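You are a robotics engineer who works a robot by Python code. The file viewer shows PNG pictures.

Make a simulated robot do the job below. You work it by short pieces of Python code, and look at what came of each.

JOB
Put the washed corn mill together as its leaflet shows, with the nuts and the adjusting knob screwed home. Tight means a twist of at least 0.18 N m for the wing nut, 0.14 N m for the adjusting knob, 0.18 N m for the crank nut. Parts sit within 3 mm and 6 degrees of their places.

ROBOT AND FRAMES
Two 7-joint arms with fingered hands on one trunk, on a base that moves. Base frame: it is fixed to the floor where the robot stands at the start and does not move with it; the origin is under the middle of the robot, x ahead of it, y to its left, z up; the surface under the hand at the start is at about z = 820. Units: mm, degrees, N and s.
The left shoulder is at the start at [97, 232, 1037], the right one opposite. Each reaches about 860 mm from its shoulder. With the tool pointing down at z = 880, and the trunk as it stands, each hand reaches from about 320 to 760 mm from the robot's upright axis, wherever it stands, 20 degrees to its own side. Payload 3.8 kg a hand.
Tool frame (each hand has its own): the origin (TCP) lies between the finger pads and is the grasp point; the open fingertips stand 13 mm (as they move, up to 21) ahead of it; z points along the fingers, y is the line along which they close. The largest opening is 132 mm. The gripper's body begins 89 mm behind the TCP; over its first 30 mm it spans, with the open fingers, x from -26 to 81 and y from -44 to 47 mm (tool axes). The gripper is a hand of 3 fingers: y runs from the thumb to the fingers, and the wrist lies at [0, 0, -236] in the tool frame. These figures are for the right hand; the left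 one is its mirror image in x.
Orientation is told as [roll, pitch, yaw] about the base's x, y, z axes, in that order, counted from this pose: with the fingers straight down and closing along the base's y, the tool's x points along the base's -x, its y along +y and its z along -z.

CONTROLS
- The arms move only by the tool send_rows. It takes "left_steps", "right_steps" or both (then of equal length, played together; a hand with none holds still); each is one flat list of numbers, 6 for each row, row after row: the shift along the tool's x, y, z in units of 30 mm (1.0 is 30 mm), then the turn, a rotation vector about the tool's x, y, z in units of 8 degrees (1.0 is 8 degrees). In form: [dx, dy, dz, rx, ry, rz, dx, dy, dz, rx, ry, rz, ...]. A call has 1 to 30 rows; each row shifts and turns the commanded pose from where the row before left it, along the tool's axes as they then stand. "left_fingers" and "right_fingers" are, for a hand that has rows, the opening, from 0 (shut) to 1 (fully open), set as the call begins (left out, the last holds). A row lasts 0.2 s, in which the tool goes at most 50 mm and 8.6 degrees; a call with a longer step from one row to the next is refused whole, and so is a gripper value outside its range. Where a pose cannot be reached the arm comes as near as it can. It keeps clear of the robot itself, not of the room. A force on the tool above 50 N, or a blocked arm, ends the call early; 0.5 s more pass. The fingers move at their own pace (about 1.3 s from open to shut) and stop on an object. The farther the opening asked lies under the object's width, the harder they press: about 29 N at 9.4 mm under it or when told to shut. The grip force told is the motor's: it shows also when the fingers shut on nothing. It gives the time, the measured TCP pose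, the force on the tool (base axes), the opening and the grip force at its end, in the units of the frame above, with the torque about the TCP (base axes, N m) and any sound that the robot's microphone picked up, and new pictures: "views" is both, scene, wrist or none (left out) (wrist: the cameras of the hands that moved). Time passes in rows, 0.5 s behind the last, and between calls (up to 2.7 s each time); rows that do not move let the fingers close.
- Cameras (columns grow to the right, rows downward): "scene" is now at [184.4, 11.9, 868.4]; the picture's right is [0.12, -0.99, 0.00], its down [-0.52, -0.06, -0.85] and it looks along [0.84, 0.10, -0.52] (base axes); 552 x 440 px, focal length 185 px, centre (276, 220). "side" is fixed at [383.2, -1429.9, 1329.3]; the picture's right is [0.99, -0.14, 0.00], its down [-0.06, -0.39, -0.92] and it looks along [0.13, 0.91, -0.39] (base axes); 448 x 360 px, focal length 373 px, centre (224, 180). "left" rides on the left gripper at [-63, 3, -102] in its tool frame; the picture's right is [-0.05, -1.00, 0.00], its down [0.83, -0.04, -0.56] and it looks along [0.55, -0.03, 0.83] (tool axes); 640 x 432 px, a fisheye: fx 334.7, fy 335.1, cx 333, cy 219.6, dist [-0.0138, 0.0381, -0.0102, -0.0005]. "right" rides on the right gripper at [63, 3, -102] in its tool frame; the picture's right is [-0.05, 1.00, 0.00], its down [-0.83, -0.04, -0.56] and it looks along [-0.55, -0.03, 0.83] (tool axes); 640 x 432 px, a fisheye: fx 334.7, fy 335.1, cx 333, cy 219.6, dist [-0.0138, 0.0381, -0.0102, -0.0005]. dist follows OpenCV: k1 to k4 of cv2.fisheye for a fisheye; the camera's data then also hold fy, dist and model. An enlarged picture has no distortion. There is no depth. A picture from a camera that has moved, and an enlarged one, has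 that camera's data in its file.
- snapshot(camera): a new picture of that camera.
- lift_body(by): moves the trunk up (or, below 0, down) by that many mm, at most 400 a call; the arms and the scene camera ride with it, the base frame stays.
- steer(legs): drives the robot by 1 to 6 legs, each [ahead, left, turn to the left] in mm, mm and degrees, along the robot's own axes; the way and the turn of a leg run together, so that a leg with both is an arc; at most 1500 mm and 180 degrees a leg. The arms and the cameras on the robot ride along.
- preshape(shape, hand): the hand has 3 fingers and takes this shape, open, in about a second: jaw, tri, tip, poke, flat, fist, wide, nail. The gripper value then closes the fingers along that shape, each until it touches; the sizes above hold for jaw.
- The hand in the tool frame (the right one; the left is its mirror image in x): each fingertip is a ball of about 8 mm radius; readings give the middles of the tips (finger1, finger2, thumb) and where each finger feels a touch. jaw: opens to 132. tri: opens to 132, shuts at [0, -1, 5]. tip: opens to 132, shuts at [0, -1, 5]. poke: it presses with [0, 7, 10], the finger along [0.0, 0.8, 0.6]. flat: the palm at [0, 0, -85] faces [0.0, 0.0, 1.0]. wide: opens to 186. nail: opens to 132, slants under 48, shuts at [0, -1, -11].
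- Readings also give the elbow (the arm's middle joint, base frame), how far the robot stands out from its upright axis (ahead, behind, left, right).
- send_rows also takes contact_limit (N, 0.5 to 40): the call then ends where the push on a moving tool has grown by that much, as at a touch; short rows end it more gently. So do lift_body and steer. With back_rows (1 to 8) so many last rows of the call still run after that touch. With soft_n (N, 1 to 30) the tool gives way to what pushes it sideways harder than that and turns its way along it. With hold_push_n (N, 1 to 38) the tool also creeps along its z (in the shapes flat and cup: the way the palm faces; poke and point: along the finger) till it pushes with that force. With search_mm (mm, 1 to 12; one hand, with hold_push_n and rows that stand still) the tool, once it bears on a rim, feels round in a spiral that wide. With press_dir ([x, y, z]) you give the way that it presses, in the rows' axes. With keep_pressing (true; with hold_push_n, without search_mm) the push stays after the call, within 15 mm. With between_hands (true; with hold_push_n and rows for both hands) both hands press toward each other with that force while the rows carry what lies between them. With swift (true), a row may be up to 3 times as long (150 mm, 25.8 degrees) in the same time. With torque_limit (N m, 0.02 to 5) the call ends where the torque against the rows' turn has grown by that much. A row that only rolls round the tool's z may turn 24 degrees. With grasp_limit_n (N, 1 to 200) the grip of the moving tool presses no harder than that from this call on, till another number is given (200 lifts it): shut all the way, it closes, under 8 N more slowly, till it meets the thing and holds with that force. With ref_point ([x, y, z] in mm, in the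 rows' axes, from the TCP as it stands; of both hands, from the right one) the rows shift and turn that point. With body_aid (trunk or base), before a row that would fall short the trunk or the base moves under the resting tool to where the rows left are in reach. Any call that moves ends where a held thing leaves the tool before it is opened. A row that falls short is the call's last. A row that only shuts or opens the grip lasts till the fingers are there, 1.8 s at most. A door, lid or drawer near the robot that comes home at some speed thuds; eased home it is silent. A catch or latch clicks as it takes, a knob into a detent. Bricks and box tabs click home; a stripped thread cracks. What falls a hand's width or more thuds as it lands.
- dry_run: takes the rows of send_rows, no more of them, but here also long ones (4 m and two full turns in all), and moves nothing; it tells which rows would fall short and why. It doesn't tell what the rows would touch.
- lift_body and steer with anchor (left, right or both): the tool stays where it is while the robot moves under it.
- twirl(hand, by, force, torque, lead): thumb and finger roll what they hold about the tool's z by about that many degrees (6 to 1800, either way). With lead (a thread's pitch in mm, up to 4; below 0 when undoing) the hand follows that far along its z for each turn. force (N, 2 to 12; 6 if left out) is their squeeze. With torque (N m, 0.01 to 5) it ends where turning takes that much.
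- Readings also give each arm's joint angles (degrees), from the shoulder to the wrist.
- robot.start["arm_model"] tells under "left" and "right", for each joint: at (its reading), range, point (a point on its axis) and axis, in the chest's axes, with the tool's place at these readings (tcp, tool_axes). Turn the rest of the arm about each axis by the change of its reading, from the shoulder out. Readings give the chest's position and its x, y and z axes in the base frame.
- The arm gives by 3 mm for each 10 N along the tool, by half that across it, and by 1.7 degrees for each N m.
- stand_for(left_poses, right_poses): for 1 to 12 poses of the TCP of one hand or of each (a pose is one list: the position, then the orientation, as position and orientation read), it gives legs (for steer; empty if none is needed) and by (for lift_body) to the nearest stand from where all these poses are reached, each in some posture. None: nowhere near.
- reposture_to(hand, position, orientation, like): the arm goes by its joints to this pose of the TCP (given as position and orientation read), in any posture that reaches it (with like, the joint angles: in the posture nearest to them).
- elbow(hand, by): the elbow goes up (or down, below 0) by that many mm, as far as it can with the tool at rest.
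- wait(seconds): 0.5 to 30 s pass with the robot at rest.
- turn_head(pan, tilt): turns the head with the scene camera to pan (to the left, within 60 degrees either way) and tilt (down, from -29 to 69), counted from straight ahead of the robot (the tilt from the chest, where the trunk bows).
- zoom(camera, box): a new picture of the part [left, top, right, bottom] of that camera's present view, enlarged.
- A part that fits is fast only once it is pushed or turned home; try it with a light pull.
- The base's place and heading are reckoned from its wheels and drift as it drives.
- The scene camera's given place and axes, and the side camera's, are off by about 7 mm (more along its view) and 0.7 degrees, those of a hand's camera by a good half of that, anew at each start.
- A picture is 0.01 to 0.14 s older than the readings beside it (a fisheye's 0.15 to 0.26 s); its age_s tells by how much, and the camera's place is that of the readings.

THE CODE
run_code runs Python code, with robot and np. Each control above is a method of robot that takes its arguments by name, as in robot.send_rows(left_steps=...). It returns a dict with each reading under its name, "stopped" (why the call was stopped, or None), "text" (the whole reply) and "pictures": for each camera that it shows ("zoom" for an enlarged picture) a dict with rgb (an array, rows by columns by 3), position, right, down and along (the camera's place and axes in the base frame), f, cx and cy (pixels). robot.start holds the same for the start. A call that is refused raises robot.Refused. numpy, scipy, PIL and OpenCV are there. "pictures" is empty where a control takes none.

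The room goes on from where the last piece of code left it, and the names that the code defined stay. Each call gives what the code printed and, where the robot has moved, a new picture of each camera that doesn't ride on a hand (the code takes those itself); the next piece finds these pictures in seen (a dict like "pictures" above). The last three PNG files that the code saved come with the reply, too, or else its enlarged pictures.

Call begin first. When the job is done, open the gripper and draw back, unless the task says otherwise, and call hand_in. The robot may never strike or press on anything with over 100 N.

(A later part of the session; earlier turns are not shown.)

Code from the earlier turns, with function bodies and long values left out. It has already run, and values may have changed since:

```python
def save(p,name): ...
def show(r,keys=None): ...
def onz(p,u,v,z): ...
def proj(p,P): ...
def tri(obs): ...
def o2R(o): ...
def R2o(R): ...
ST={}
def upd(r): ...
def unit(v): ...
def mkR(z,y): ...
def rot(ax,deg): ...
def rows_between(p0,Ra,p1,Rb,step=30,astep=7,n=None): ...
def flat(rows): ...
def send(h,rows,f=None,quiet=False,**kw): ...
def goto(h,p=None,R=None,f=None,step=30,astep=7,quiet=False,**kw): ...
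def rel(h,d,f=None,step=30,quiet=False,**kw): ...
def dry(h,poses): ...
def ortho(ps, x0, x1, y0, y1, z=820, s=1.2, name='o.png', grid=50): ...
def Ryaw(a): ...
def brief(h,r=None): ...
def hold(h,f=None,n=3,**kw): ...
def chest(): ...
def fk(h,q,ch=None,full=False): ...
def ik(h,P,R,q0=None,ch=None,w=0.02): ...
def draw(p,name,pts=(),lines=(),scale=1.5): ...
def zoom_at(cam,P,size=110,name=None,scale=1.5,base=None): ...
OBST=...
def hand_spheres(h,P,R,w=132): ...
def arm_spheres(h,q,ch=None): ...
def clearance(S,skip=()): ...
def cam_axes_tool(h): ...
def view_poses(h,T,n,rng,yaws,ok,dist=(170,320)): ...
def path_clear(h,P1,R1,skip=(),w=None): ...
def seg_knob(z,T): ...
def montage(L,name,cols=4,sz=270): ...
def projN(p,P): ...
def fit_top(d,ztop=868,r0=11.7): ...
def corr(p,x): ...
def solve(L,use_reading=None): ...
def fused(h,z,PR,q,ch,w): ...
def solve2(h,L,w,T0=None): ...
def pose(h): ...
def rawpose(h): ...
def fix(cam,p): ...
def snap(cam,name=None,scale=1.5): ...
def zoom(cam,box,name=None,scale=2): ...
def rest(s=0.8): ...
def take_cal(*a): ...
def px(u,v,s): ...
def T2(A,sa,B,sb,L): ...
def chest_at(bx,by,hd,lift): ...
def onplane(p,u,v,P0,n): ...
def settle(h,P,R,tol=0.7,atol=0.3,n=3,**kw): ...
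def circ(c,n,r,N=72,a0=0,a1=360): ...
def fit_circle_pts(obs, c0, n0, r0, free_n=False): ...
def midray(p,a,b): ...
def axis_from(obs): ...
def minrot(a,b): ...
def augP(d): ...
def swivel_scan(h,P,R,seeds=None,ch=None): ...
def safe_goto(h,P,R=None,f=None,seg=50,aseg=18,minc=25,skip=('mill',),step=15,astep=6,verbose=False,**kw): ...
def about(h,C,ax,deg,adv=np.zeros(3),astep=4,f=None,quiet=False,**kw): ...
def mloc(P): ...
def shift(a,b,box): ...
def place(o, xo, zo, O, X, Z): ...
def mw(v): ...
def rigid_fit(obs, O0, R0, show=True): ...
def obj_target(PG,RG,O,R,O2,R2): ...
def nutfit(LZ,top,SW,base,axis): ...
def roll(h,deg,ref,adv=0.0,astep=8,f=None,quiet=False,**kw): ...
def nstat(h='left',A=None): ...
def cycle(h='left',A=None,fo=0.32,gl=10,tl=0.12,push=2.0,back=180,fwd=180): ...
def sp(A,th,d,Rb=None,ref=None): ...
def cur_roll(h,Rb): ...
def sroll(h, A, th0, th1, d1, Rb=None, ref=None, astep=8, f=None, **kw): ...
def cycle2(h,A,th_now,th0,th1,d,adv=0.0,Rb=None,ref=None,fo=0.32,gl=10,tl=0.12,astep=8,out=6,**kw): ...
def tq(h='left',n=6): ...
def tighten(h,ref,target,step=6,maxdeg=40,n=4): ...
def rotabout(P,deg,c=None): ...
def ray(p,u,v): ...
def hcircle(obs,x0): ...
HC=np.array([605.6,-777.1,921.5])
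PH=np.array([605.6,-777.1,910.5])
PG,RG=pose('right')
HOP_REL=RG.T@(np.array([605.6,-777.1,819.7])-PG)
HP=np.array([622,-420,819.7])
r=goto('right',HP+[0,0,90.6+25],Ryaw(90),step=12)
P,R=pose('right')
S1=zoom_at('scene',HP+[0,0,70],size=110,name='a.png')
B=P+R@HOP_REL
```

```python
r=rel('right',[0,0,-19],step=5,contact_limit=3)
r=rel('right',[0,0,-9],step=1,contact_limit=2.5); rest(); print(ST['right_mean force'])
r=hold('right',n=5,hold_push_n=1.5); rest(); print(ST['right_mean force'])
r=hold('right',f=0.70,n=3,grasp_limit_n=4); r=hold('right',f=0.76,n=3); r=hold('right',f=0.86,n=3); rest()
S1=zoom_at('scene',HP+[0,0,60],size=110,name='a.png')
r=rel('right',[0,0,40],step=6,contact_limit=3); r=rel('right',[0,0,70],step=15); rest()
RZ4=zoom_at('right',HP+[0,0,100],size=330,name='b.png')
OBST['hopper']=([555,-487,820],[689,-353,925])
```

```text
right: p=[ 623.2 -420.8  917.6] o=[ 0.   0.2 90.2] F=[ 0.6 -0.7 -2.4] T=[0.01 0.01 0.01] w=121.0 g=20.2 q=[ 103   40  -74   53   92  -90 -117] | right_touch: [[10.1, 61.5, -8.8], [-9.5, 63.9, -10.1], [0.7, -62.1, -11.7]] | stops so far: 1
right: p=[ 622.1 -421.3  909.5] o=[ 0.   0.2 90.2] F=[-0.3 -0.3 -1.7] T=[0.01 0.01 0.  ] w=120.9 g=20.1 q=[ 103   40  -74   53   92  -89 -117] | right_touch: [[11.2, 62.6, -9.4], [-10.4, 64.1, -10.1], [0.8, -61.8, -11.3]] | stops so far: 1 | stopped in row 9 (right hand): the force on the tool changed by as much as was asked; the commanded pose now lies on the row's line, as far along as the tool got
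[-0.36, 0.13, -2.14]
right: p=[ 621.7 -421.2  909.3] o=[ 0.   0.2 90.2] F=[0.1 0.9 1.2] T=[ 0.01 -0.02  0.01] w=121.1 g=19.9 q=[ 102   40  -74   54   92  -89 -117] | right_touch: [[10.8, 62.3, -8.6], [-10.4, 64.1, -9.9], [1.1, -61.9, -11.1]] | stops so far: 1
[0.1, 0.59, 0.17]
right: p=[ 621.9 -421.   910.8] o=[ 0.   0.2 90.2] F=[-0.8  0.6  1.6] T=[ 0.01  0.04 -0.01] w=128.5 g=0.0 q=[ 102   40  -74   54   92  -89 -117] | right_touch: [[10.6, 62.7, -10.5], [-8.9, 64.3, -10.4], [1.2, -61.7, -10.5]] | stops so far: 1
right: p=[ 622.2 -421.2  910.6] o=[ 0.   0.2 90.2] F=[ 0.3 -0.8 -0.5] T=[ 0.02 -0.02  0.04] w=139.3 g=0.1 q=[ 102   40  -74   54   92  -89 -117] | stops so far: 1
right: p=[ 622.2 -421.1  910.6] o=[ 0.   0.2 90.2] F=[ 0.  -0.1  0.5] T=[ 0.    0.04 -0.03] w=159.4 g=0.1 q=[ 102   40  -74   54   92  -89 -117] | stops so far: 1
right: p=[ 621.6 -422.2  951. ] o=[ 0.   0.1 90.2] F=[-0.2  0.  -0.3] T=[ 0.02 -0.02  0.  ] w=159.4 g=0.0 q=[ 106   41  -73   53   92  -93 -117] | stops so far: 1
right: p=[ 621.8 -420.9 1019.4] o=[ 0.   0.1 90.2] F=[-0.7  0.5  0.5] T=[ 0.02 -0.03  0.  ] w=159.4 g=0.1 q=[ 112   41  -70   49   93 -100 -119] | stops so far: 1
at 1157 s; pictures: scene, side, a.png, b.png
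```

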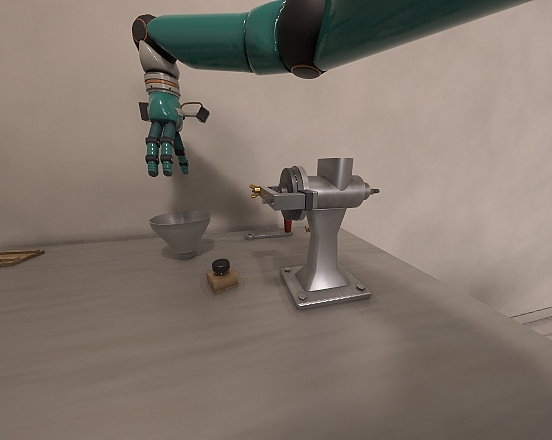

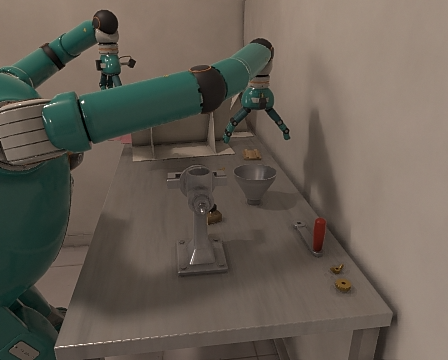

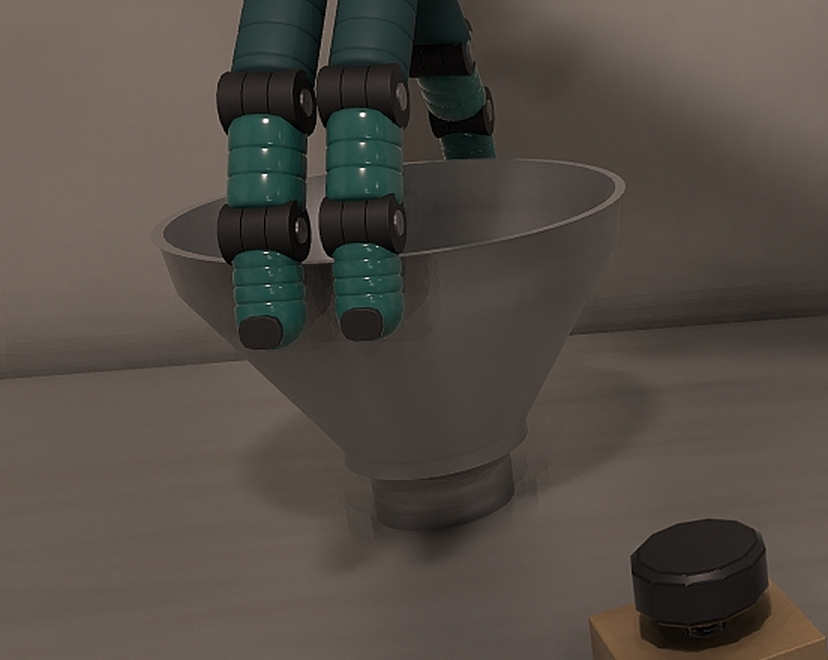

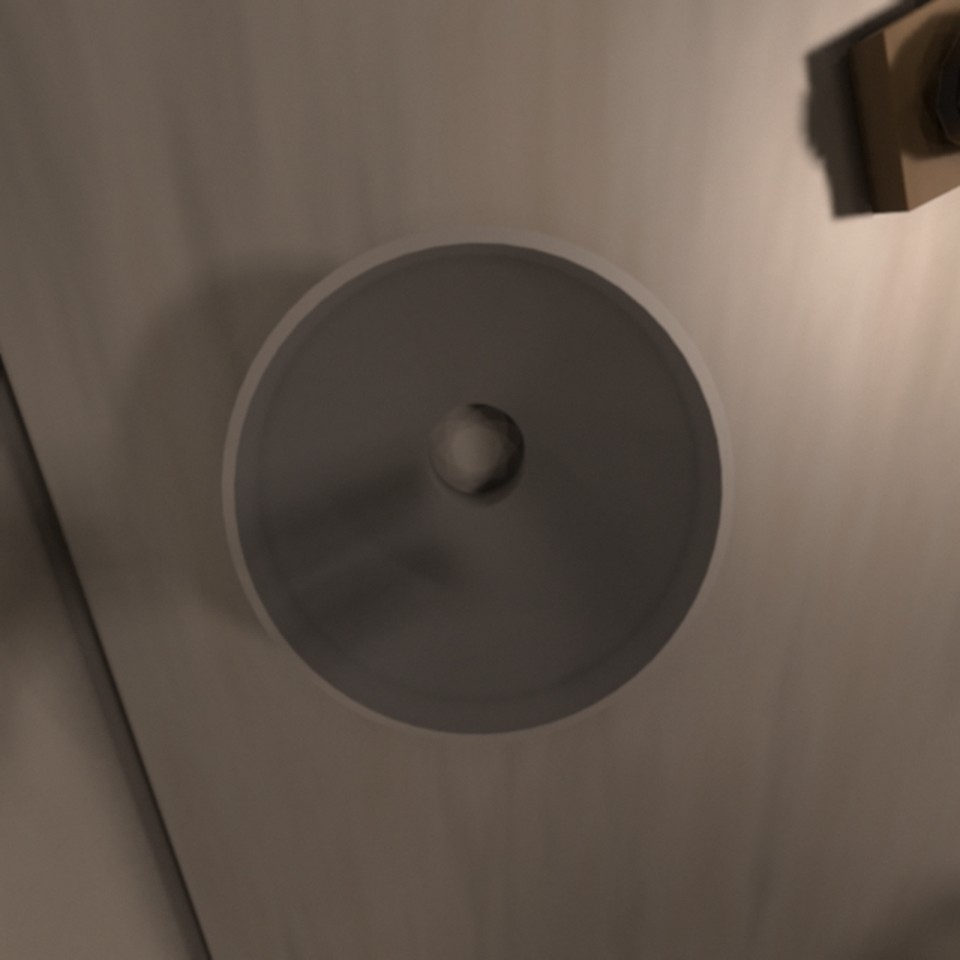

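```python
r=robot.preshape(shape='nail',hand='right'); upd(r); r=hold('right',f=0.18,n=5,grasp_limit_n=8)
r=safe_goto('right',np.array([650,-700,1030.]),Ryaw(70),seg=70)
r=safe_goto('right',np.array([700,-850,960.]),Ryaw(60),seg=70,minc=15); rest()
RA=snap('right','a.png')
S1=zoom_at('side',np.array([715,-830,930.]),size=130,name='c.png',scale=2)
S2=snap('scene','b.png')
```

```text
right: p=[ 621.6 -421.6 1020.5] o=[ 0.   0.2 90.2] F=[-0.7  0.1  0.2] T=[-0.03 -0.02 -0.02] w=23.1 g=0.1 q=[ 112   41  -70   49   93 -100 -119] | stops so far: 1
right: p=[ 650.4 -701.4 1028.1] o=[ 0.1 -0.2 69.6] F=[-0.6  0.   0.4] T=[ 0.02  0.   -0.02] w=22.8 g=0.1 q=[ 101   83  -69   78  100  -99 -112] | stops so far: 1
   elbow [428.8, -898.6, 1214.1] (107.9, 'mill')
right: p=[ 699.1 -848.2  958.9] o=[ 0.3 -0.2 60. ] F=[-0.3  0.1 -0.4] T=[-0.01  0.    0.  ] w=22.8 g=0.1 q=[  88   89  -71   62  101  -89 -128] | stops so far: 1
   elbow [411.9, -936.8, 1194.7] (108.6, 'mill')
at 1171 s; pictures: scene, side, a.png, c.png, b.png
```

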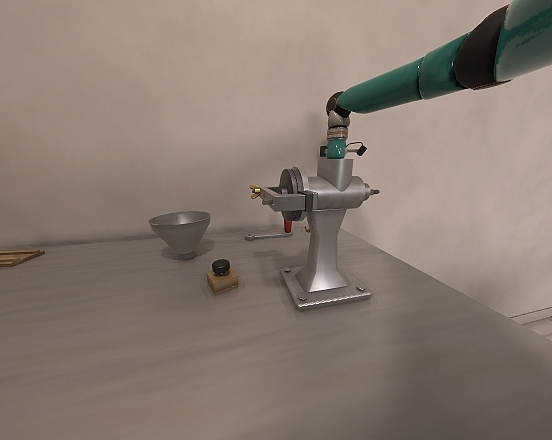

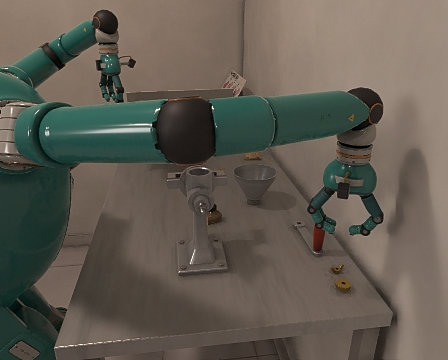

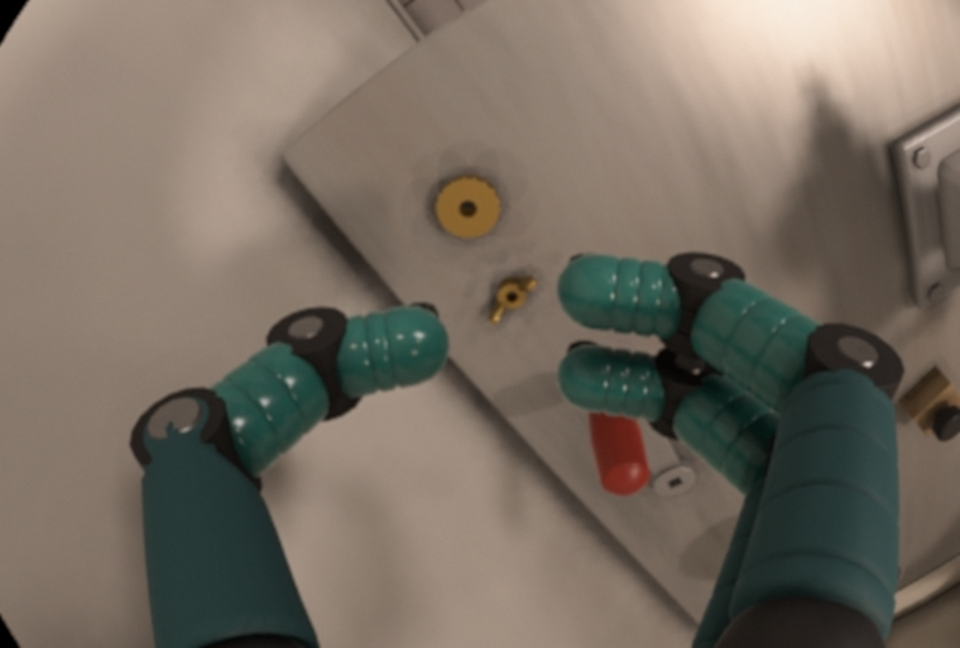

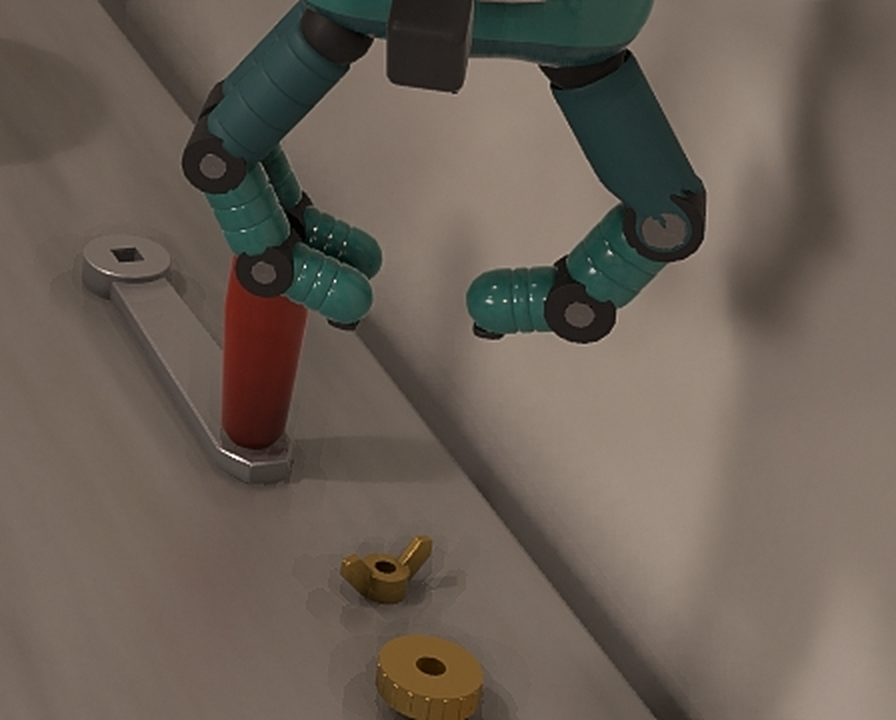

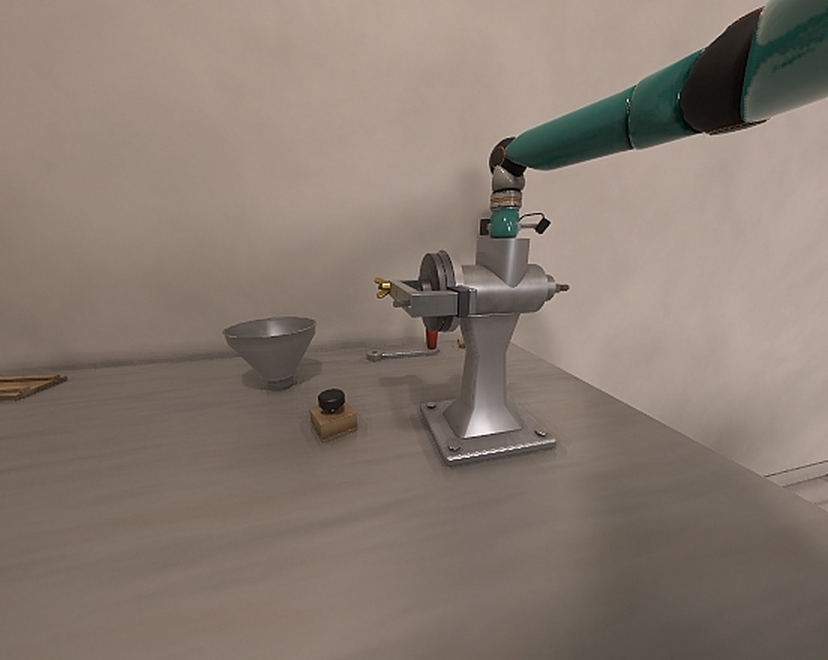

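```python
Z=zoom('right',[240,0,330,50],'a.png',1.5)
for u,v in [(388,2),(400,2),(418,40),(427,36)]:
    print(onz(RA,*px(u,v,1.5),0).round(0),onz(RA,*px(u,v,1.5),80).round(0))
for u,v in [(826,459),(826,470),(826,478),(766,476),(780,486)]:
    print('scene',onz(S2,*px(u,v,1.5),0).round(0),onz(S2,*px(u,v,1.5),80).round(0))
P,R=pose('right')
for n,(u,v),x0 in [('thumb kn',(706,225),0),('finger kn',(182,165),22),('thumb dist',(615,312),0),('thumb tip',(466,298),0)]:
    W=onplane(S1,*px(u,v,2),P+R@[x0,0,0],R[:,0]); print(n,(R.T@(W-P)).round(1))
print('nut',onz(RA,*px(511,296,1.5),828.7))
```

```text
[  814. -1083.     0.] [  803. -1070.    80.]
[  795. -1068.     0.] [  785. -1056.    80.]
[ 812. -980.    0.] [ 801. -974.   80.]
[ 792. -976.    0.] [ 782. -971.   80.]
scene [  886. -2862.     0.] [  830. -2682.    80.]
scene [  836. -2743.     0.] [  784. -2572.    80.]
scene [  803. -2663.     0.] [  753. -2498.    80.]
scene [  873. -2408.     0.] [  817. -2263.    80.]
scene [  817. -2387.     0.] [  766. -2244.    80.]
thumb kn [  0.  -64.4 -39.1]
finger kn [ 22.   70.  -41.1]
thumb dist [  0.  -46.2  -8.4]
thumb tip [ 0.  -7.9 -4.1]
nut [ 733.43 -785.45  828.7 ]
at 1171 s; pictures: a.png
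```

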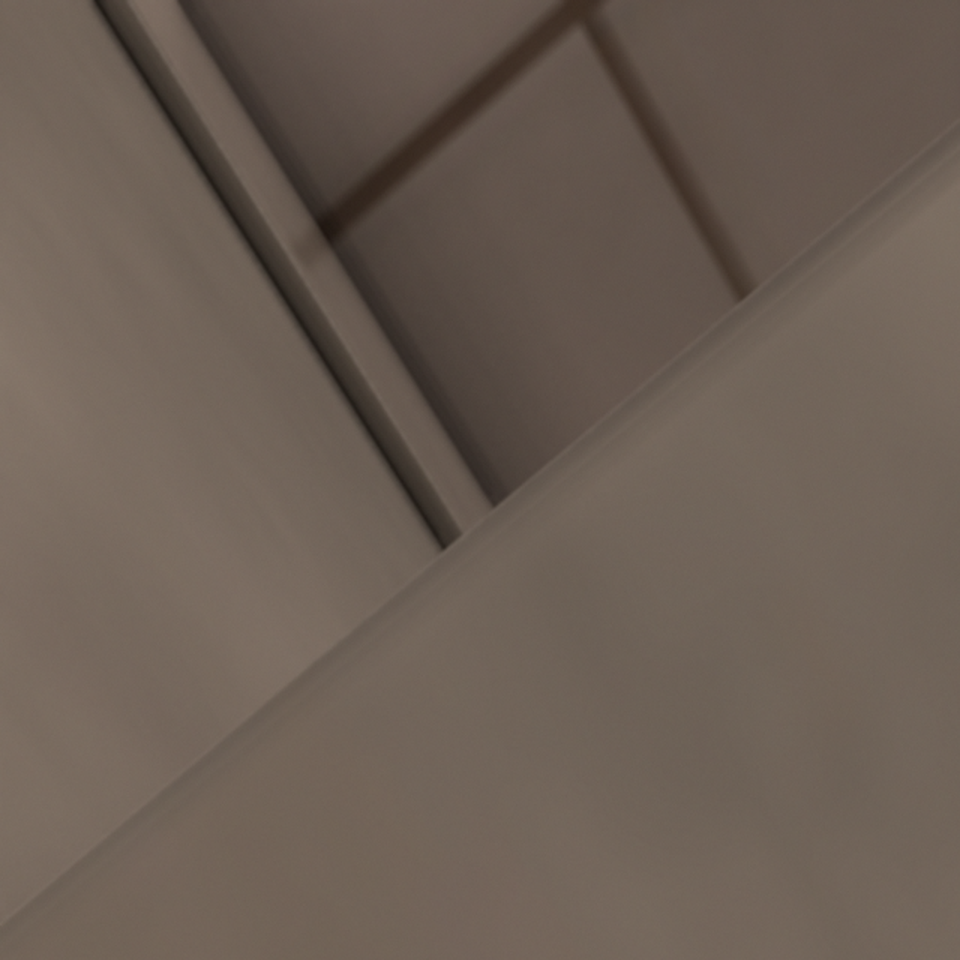

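```python
OBST['wall']=([802,-2000,0],[900,2000,2500])
WN=np.array([732.6,-785.2,819.7]); RW=Ryaw(48)
PT=WN+1.0*RW[:,1]
r=goto('right',PT+[0,0,125],RW,step=12,contact_limit=5); settle('right',PT+[0,0,125],RW,tol=1)
r=goto('right',PT+[0,0,24],RW,step=5,contact_limit=3); settle('right',PT+[0,0,24],RW,tol=0.7); rest()
RZ=zoom_at('right',WN+[0,0,10],size=260,name='a.png')
S1=zoom_at('side',WN+[0,0,35],size=110,name='c.png',scale=2)
```

```text
right: p=[ 731.9 -784.3  943.7] o=[ 0.2  0.1 48.1] F=[-0.5  0.5 -0.4] T=[ 0.01 -0.01 -0.03] w=22.8 g=0.1 q=[  92   76  -71   50   97  -90 -115] | stops so far: 1
err [ 0.39  0.42 -0.43] [-0.    0.13  0.08]
right: p=[ 733.  -784.3  843.1] o=[ 0.1  0.1 48.1] F=[-0.5 -0.8 -0.6] T=[ 0.02  0.   -0.01] w=22.8 g=0.0 q=[  83   72  -73   48   98  -79 -116] | stops so far: 1
err [ 0.09 -0.6  -0.09] [-0.14 -0.16 -0.18]
at 1181 s; pictures: scene, side, a.png, c.png
```

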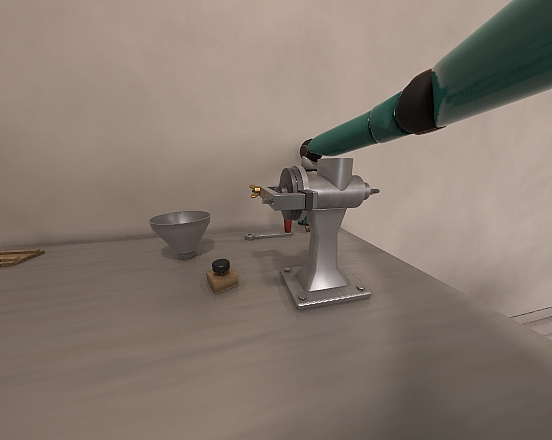

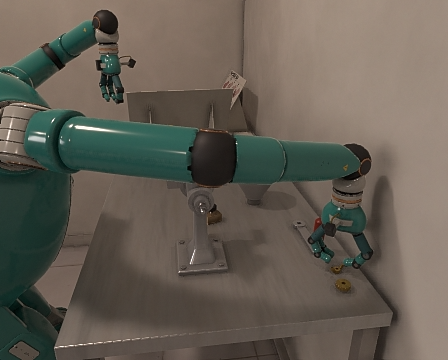

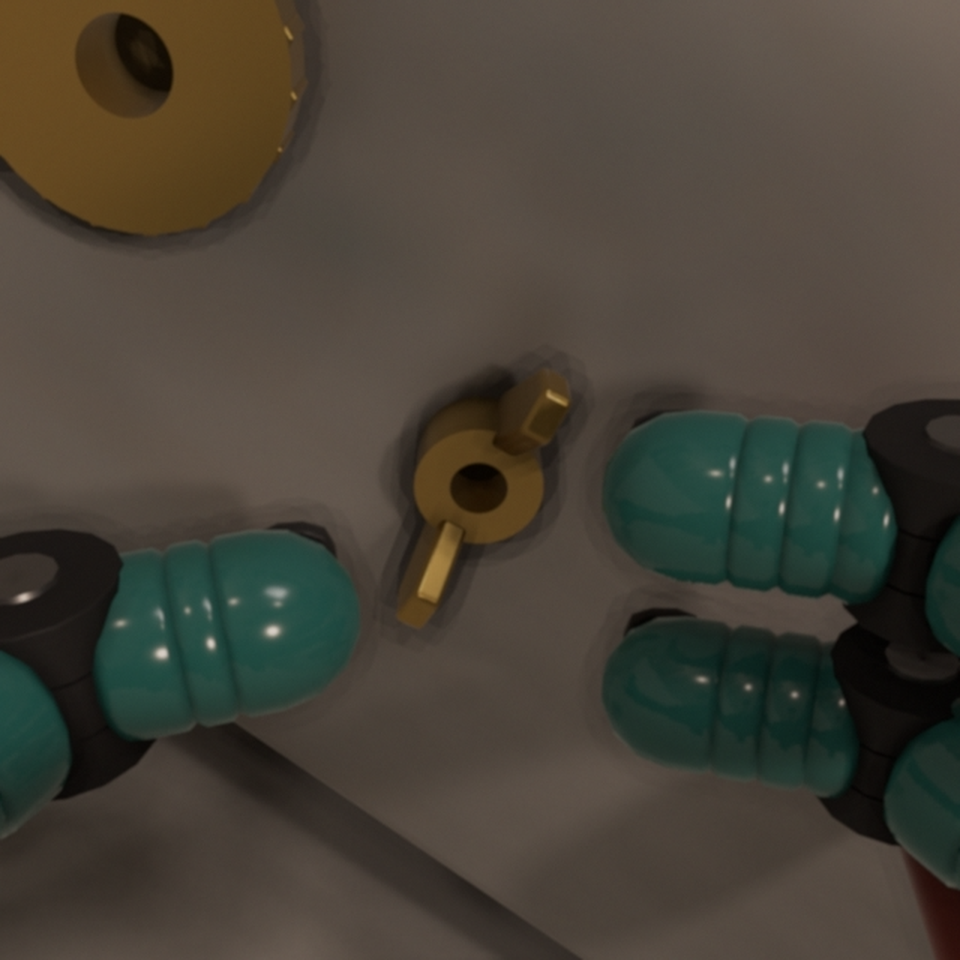

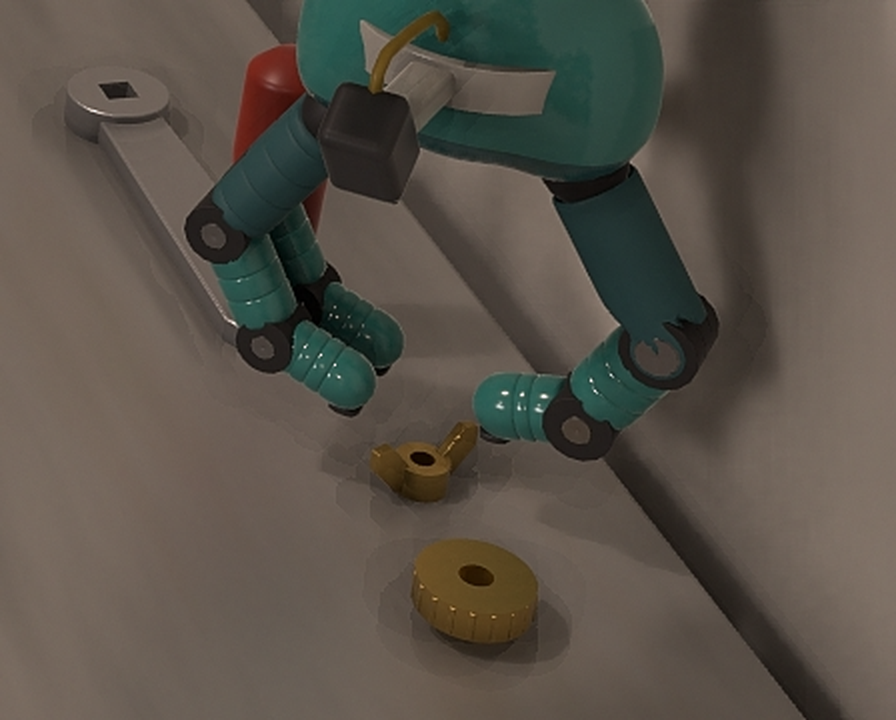

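```python
r=goto('right',PT+[0,0,1.5],RW,step=2.5,contact_limit=3)
r=hold('right',n=8,hold_push_n=3); rest(); print(pose('right')[0]-PT)
r=hold('right',f=0.0,n=8,hold_push_n=3,grasp_limit_n=7); rest(); print(pose('right')[0]-PT, r['right_fingertips'])
RZ=zoom_at('right',WN+[0,0,10],size=220,name='a.png')
```

```text
right: p=[ 730.8 -784.1  820.9] o=[ 0.1  0.2 48.3] F=[-0.3  0.6  0.1] T=[-0.01 -0.03  0.02] w=22.8 g=0.0 q=[  81   70  -73   47   98  -78 -116] | stops so far: 1
right: p=[ 730.2 -784.6  817. ] o=[ 0.1  0.2 48.3] F=[-0.6  1.1  2. ] T=[ 0.04 -0.01  0.  ] w=23.7 g=0.0 q=[  80   70  -73   47   98  -77 -117] | right_touch: [-, [-12.2, 17.0, -3.1], [0.0, -20.4, -2.9]] | stops so far: 1
[-0.51 -0.03 -2.58]
right: p=[ 730.3 -784.4  816.8] o=[ 0.2  0.3 48.3] F=[-0.8 -0.6  2.5] T=[-0.01  0.03  0.05] w=5.8 g=6.7 q=[  80   70  -73   46   98  -77 -117] | right_touch: [[10.7, 6.4, -7.7], [-8.8, 2.2, -11.1], [2.1, -7.2, -12.2]] | stops so far: 1
[-0.42  0.35 -2.66] [[12.1, 9.5, -10.6], [-11.4, 6.8, -11.2], [0.1, -13.0, -12.9]]
at 1189 s; pictures: scene, side, a.png
```

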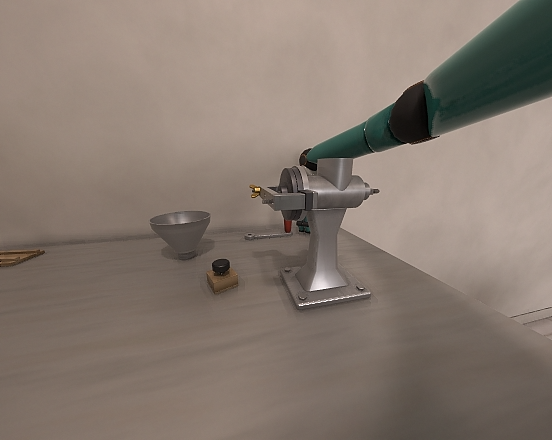

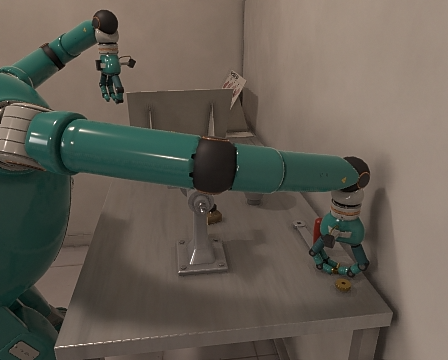

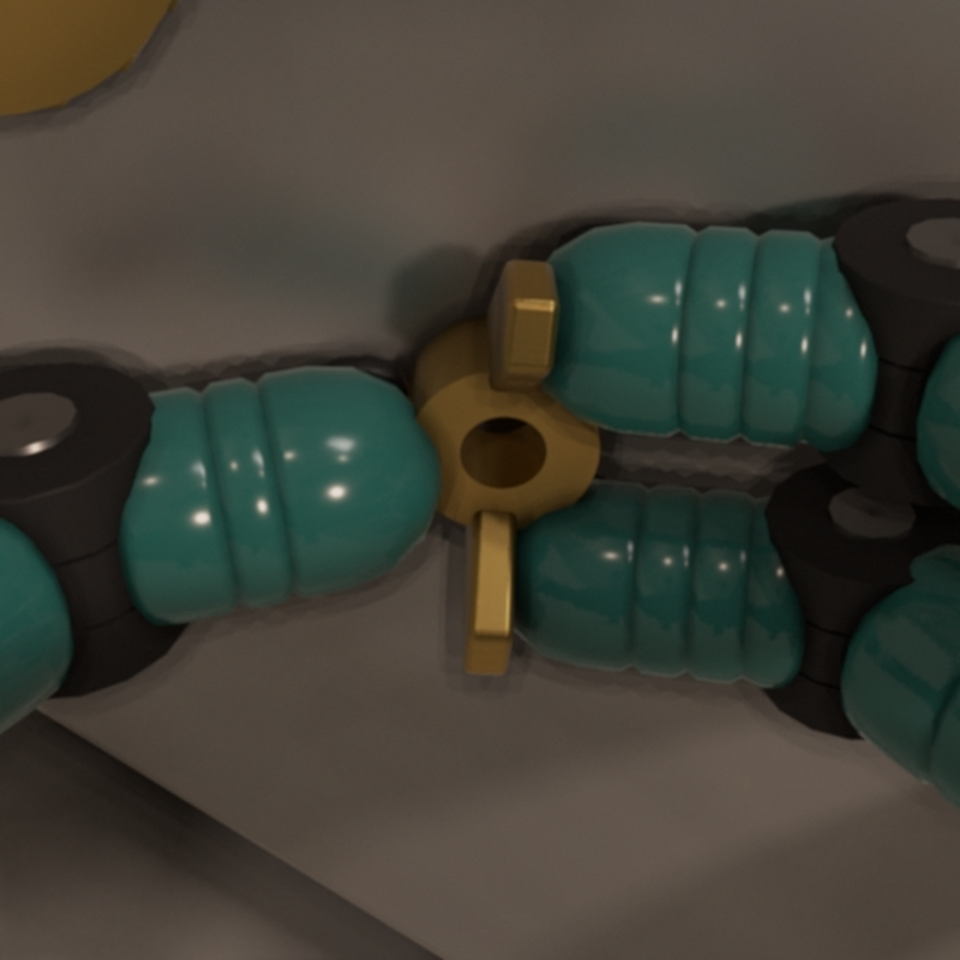

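```python
r=rel('right',[0,0,24],step=6,contact_limit=4)
r=rel('right',[-15,-8,110],step=10,contact_limit=5)
TR=np.array([370,-390,819.7])
q,e=ik('right',TR,RW); print(q.round(0),e,clearance(arm_spheres('right',q)))
r=safe_goto('right',np.array([620,-700,1090.]),RW,seg=70)
r=safe_goto('right',np.array([480,-480,1090.]),RW,seg=70)
r=safe_goto('right',np.array([370,-390,1000.]),RW,seg=70)
r=safe_goto('right',TR+[0,0,25],RW,seg=50,verbose=True); rest()
P,R=pose('right')
RZ=zoom_at('right',P+R@[0,0,-10],size=220,name='a.png')
S1=zoom_at('scene',P+[0,0,5],size=60,name='b.png')
```

```text
right: p=[ 732.5 -784.3  838.6] o=[ 0.1  0.2 48.3] F=[ 0.  -0.2 -0.9] T=[0.03 0.02 0.01] w=5.3 g=6.8 q=[  82   71  -72   48   98  -80 -116] | right_touch: [[9.6, 4.8, -10.0], [-8.9, 1.6, -11.3], [2.1, -6.8, -11.8]] | stops so far: 1
right: p=[ 715.8 -793.9  949.9] o=[ 0.1  0.2 48.3] F=[ 0.7 -0.5 -1. ] T=[ 0.02 -0.02  0.01] w=4.8 g=7.0 q=[  89   81  -68   58   97  -91 -112] | right_touch: [[9.1, 4.9, -9.3], [-9.5, 0.7, -11.5], [2.7, -7.2, -12.0]] | stops so far: 1
[ 97.  38. -82. 102.  82. -80. -25.] 0.0009860714317691643 (4.8, 'mill')
right: p=[ 621.7 -698.1 1090.6] o=[ 0.1  0.1 47.8] F=[-0.7  0.9 -0.7] T=[ 0.03 -0.01  0.  ] w=4.9 g=7.1 q=[ 106   85  -65   81  102 -107  -86] | right_touch: [[10.0, 5.5, -10.5], [-9.2, 1.4, -11.4], [2.3, -7.9, -11.6]] | stops so far: 1
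   elbow [422.9, -901.8, 1233.2] (116.7, 'mill')
right: p=[ 477.4 -480.1 1090.6] o=[ 0.3 -0.3 47.7] F=[ 0.   0.1 -0.5] T=[ 0.   -0.01 -0.01] w=4.8 g=6.7 q=[ 113   60  -65   95  106 -104  -46] | right_touch: [[10.4, 5.0, -9.6], [-9.4, 2.0, -10.7], [1.5, -7.3, -11.9]] | stops so far: 1
   elbow [457.8, -768.1, 1249.6] (115.5, 'mill')
right: p=[ 370.9 -392.3  997.2] o=[-0.5  0.  48.3] F=[-0.1 -0.8 -0.7] T=[ 0.02 -0.01  0.  ] w=4.9 g=6.9 q=[113  44 -71 103 101 -94 -26] | right_touch: [[10.1, 5.0, -9.8], [-10.5, 1.1, -11.3], [2.7, -6.7, -11.5]] | stops so far: 1
   elbow [456.3, -674.9, 1209.3] (96.5, 'mill')
[110.  43. -74. 104.  97. -90. -25.] [460.1, -677.3, 1192.8] (87.7, 'mill') 0.8
[106.  42. -76. 104.  93. -87. -24.] [462.5, -677.2, 1167.8] (65.8, 'mill') 1.4
[102.  40. -78. 104.  89. -85. -24.] [461.0, -670.3, 1147.9] (44.4, 'mill') 1.9
[100.  39. -81. 103.  85. -81. -24.] [462.1, -671.9, 1130.5] (23.8, 'mill') 1.9
HALT (23.8, 'mill') 1.8869502441488124 None
right: p=[ 369.6 -389.3  846.5] o=[ 0.3 -0.1 47.8] F=[ 0.9 -0.1 -0.1] T=[-0.01 -0.01 -0.01] w=4.2 g=6.4 q=[100  39 -81 103  85 -81 -24] | right_touch: [[10.0, 4.6, -9.4], [-8.5, 2.4, -10.6], [2.2, -7.6, -11.8]] | stops so far: 1
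[462.1, -671.9, 1130.5]
at 1213 s; pictures: scene, side, a.png, b.png
```

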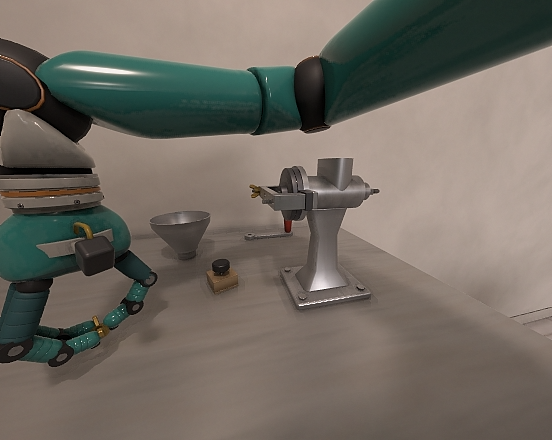

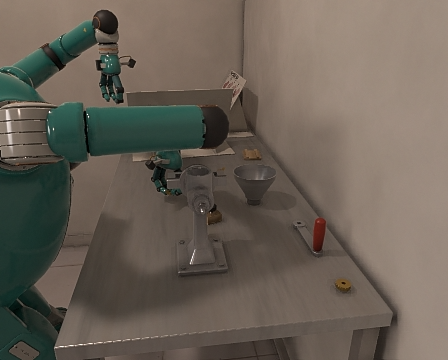

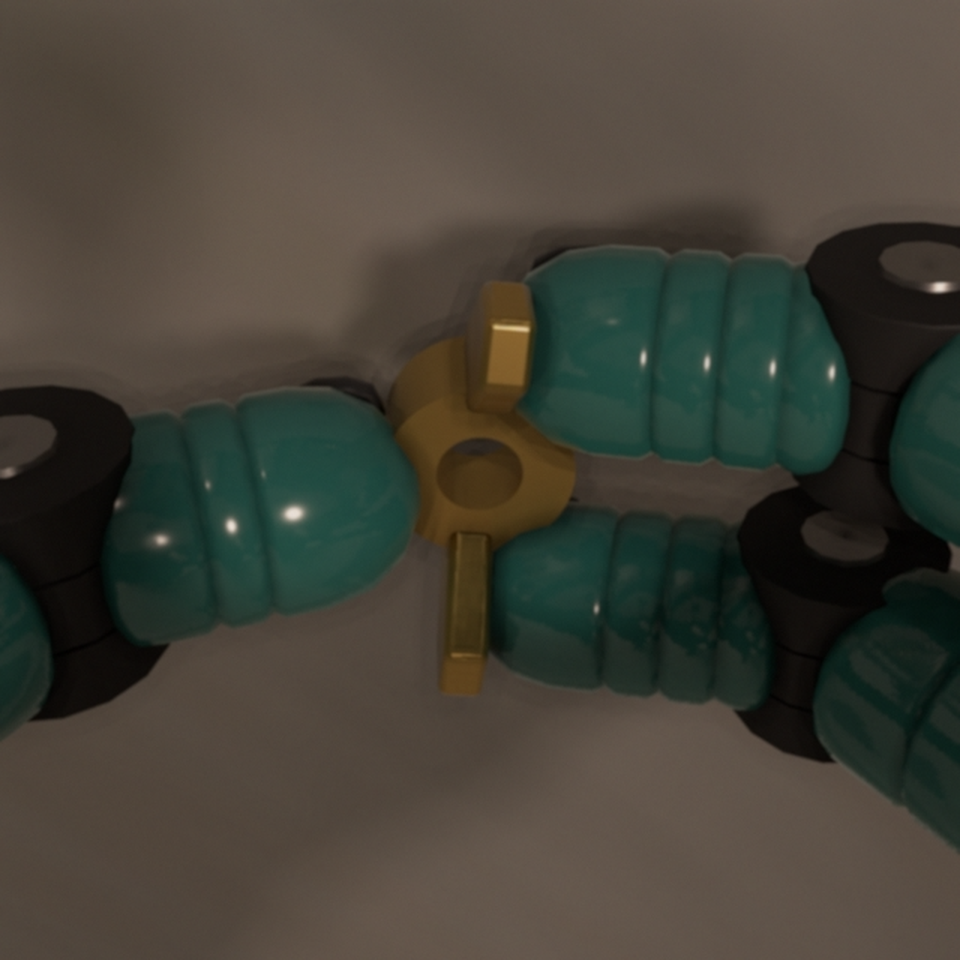

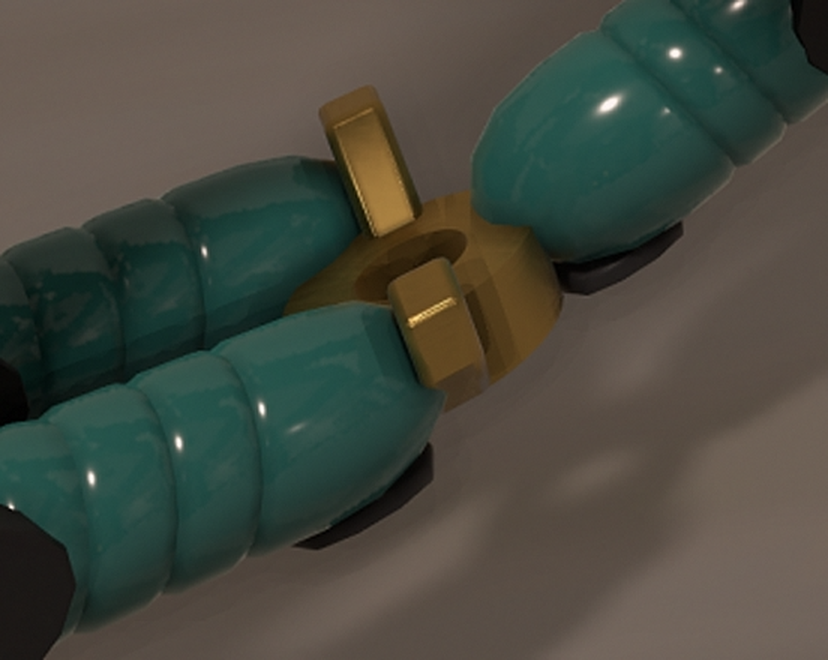

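```python
r=robot.elbow(hand='right',by=50); upd(r); brief('right'); print(r['right_elbow'])
r=goto('right',TR+[0,0,1.5],RW,step=3,contact_limit=3); print(r['right_elbow'])
r=hold('right',n=8,hold_push_n=2); rest(); print(pose('right')[0]-TR, ST['right_elbow'])
r=hold('right',f=0.2,n=5)
r=rel('right',[0,0,25],step=5); r=rel('right',[0,0,50],step=15); rest()
RZ=zoom_at('right',TR+[0,0,10],size=150,name='a.png')
```

```text
right: p=[ 369.7 -389.1  846. ] o=[ 0.3 -0.1 47.8] F=[-1.   0.3 -0.1] T=[-0.01  0.02 -0.02] w=4.3 g=6.9 q=[109  39 -93 103  92 -71 -24] | right_touch: [[10.0, 5.1, -10.4], [-9.7, 0.6, -11.1], [0.9, -6.2, -11.6]] | stops so far: 1
[457.8, -659.3, 1177.9]
right: p=[ 372.1 -389.7  820.4] o=[ 0.1  0.2 47.9] F=[-0.3 -0.7  0.1] T=[-0.01  0.04  0.02] w=4.3 g=6.8 q=[107  38 -94 101  90 -69 -25] | right_touch: [[10.2, 4.7, -9.9], [-10.1, 1.1, -11.6], [2.3, -5.7, -12.9]] | stops so far: 1
[454.5, -657.5, 1159.2]
right: p=[ 371.3 -389.5  816.1] o=[ 0.1  0.2 47.9] F=[-0.1  0.1  3.1] T=[ 0.    0.   -0.03] w=4.5 g=7.5 q=[106  38 -94 101  90 -69 -25] | right_touch: [[10.2, 4.5, -8.5], [-10.0, 1.8, -10.5], [1.2, -6.8, -11.2]] | stops so far: 1
[ 1.2  -0.05 -4.07] [456.9, -658.2, 1159.1]
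right: p=[ 371.4 -390.2  815.4] o=[ 0.1  0.2 47.9] F=[-0.1 -0.3  2.7] T=[-0.01  0.05 -0.02] w=25.2 g=0.0 q=[106  38 -94 101  90 -69 -25] | right_touch: [[10.9, 18.7, -3.8], [-12.3, 19.3, -3.5], -] | stops so far: 1
right: p=[ 373.4 -391.2  840.2] o=[ 0.1  0.1 47.9] F=[-0.2  0.5 -0.2] T=[ 0.01  0.02 -0.01] w=26.1 g=0.0 q=[108  39 -93 102  92 -71 -25] | stops so far: 1
right: p=[ 370.7 -390.9  890. ] o=[ 0.1  0.1 47.9] F=[-0.2  0.   0.6] T=[-0.01  0.03 -0.02] w=26.1 g=0.0 q=[112  42 -89 104  96 -76 -25] | stops so far: 1
at 1224 s; pictures: scene, side, a.png
```

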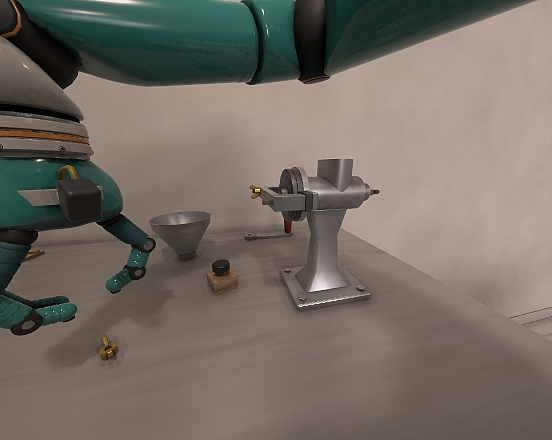

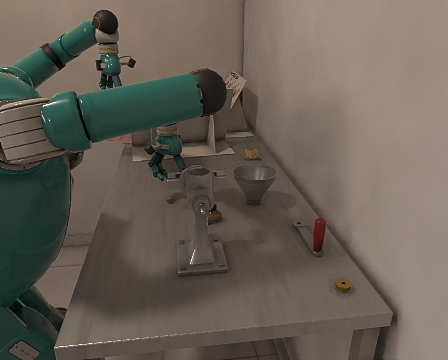

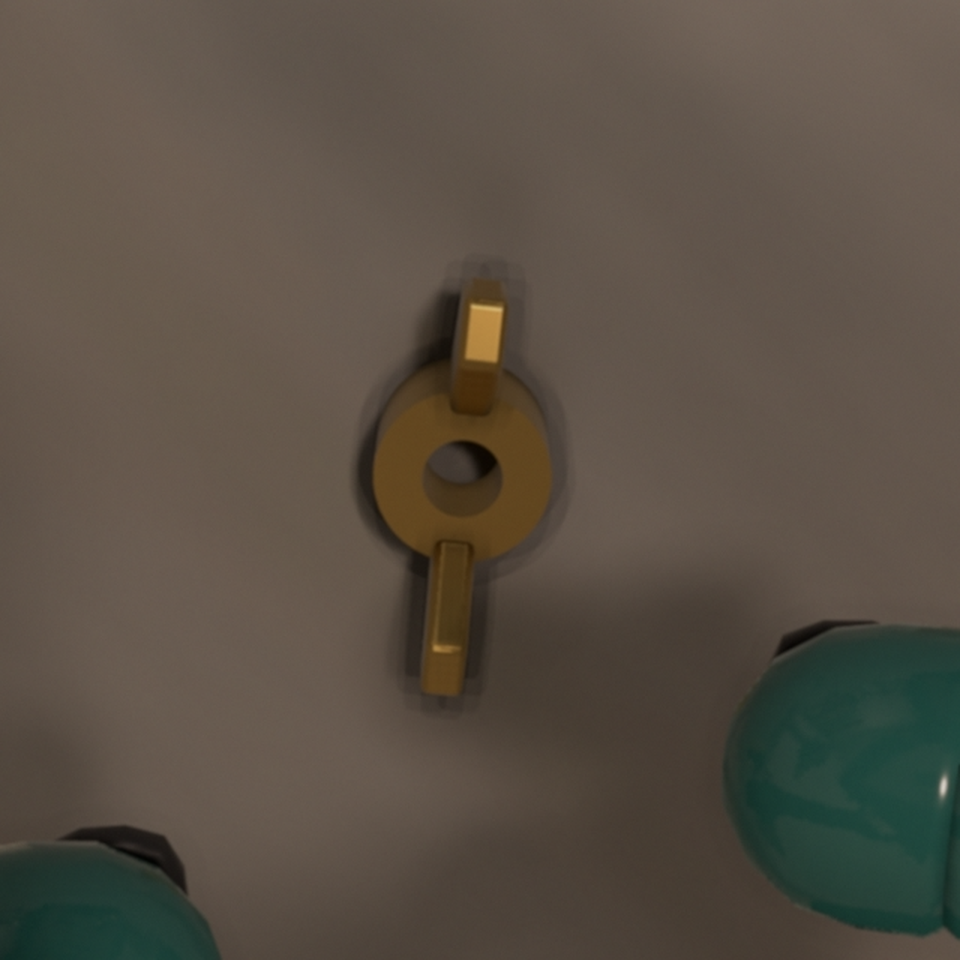

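```python
WN=onz(RZ,*px(462,478,1.5),828.7); a=onz(RZ,*px(486,305,1.5),835); b=onz(RZ,*px(444,660,1.5),835); print(WN,np.degrees(np.arctan2(b[1]-a[1],b[0]-a[0])))
r=safe_goto('right',np.array([380,-400,1100.]),RW,seg=70)
r=safe_goto('right',np.array([460,-620,1150.]),Ryaw(90),seg=70)
r=robot.steer(legs=[[0,0,-30],[0,-40,0]]); upd(r); print(r['stopped'],r['robot x, y, heading']); brief('left'); brief('right')
r=robot.turn_head(pan=10,tilt=10); upd(r)
```

```text
[ 370.1  -391.84  828.7 ] 38.68935747309204
right: p=[ 377.7 -398.7 1102. ] o=[-0.1 -0.1 48.3] F=[-0.3 -0.4 -0.1] T=[0.   0.   0.01] w=26.1 g=0.1 q=[130  48 -78  96 116 -95 -33] | stops so far: 1
   elbow [429.2, -690.6, 1299.7] (146.5, 'mill')
right: p=[ 461.  -619.8 1149.3] o=[-0.2 -0.3 89.6] F=[0.1 0.6 0.7] T=[0.02 0.   0.  ] w=26.1 g=0.1 q=[ 122   85  -68  108  119 -107  -95] | stops so far: 1
   elbow [409.5, -896.9, 1281.6] (144.7, 'mill')
None [-19.4, -618.7, -1.6]
left: p=[ 360.9 -399.3 1089.9] o=[ 0.  -0.1 -1.9] F=[ 0.  -0.9 -0.3] T=[ 0.02 -0.01  0.02] w=39.5 g=0.1 q=[ 99  79 -44 121 -66 109 -18] | stops so far: 1
right: p=[ 376.2 -891.9 1148.8] o=[-0.1 -0.3 60.5] F=[ 0.1  0.  -0.2] T=[-0.03  0.   -0.01] w=26.1 g=0.0 q=[ 122   85  -68  108  119 -108  -95] | stops so far: 1
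at 1238 s; pictures: scene, side
```

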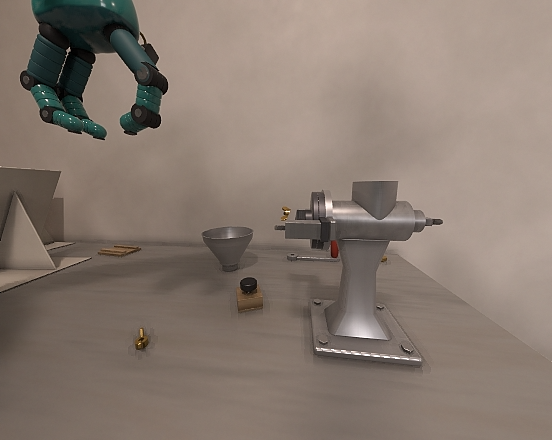

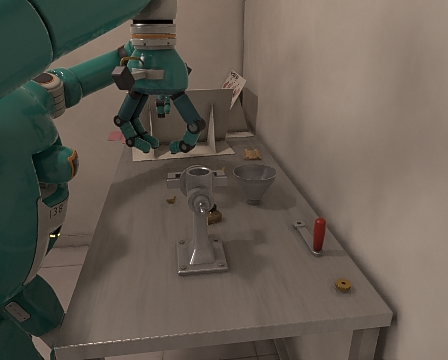

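```python
RW=Ryaw(38.7); WN=np.array([370.1,-391.8,819.7])
r=safe_goto('left',WN+[0,0,45],RW,f=0.22,seg=70,grasp_limit_n=8); rest()
LZ=zoom_at('left',WN+[0,0,10],size=160,name='a.png')
S1=zoom_at('scene',WN+[0,0,10],size=40,name='b.png')
```

```text
left: p=[ 370.2 -392.5  864.1] o=[ 0.1  0.2 38.6] F=[ 1.1 -0.6  0.1] T=[-0.01 -0.01  0.04] w=28.1 g=0.1 q=[ 78  78 -63 128 -95  84  19] | stops so far: 1
   elbow [245.2, -122.6, 1137.1] (123.7, 'leaf2')
at 1244 s; pictures: scene, side, a.png, b.png
```

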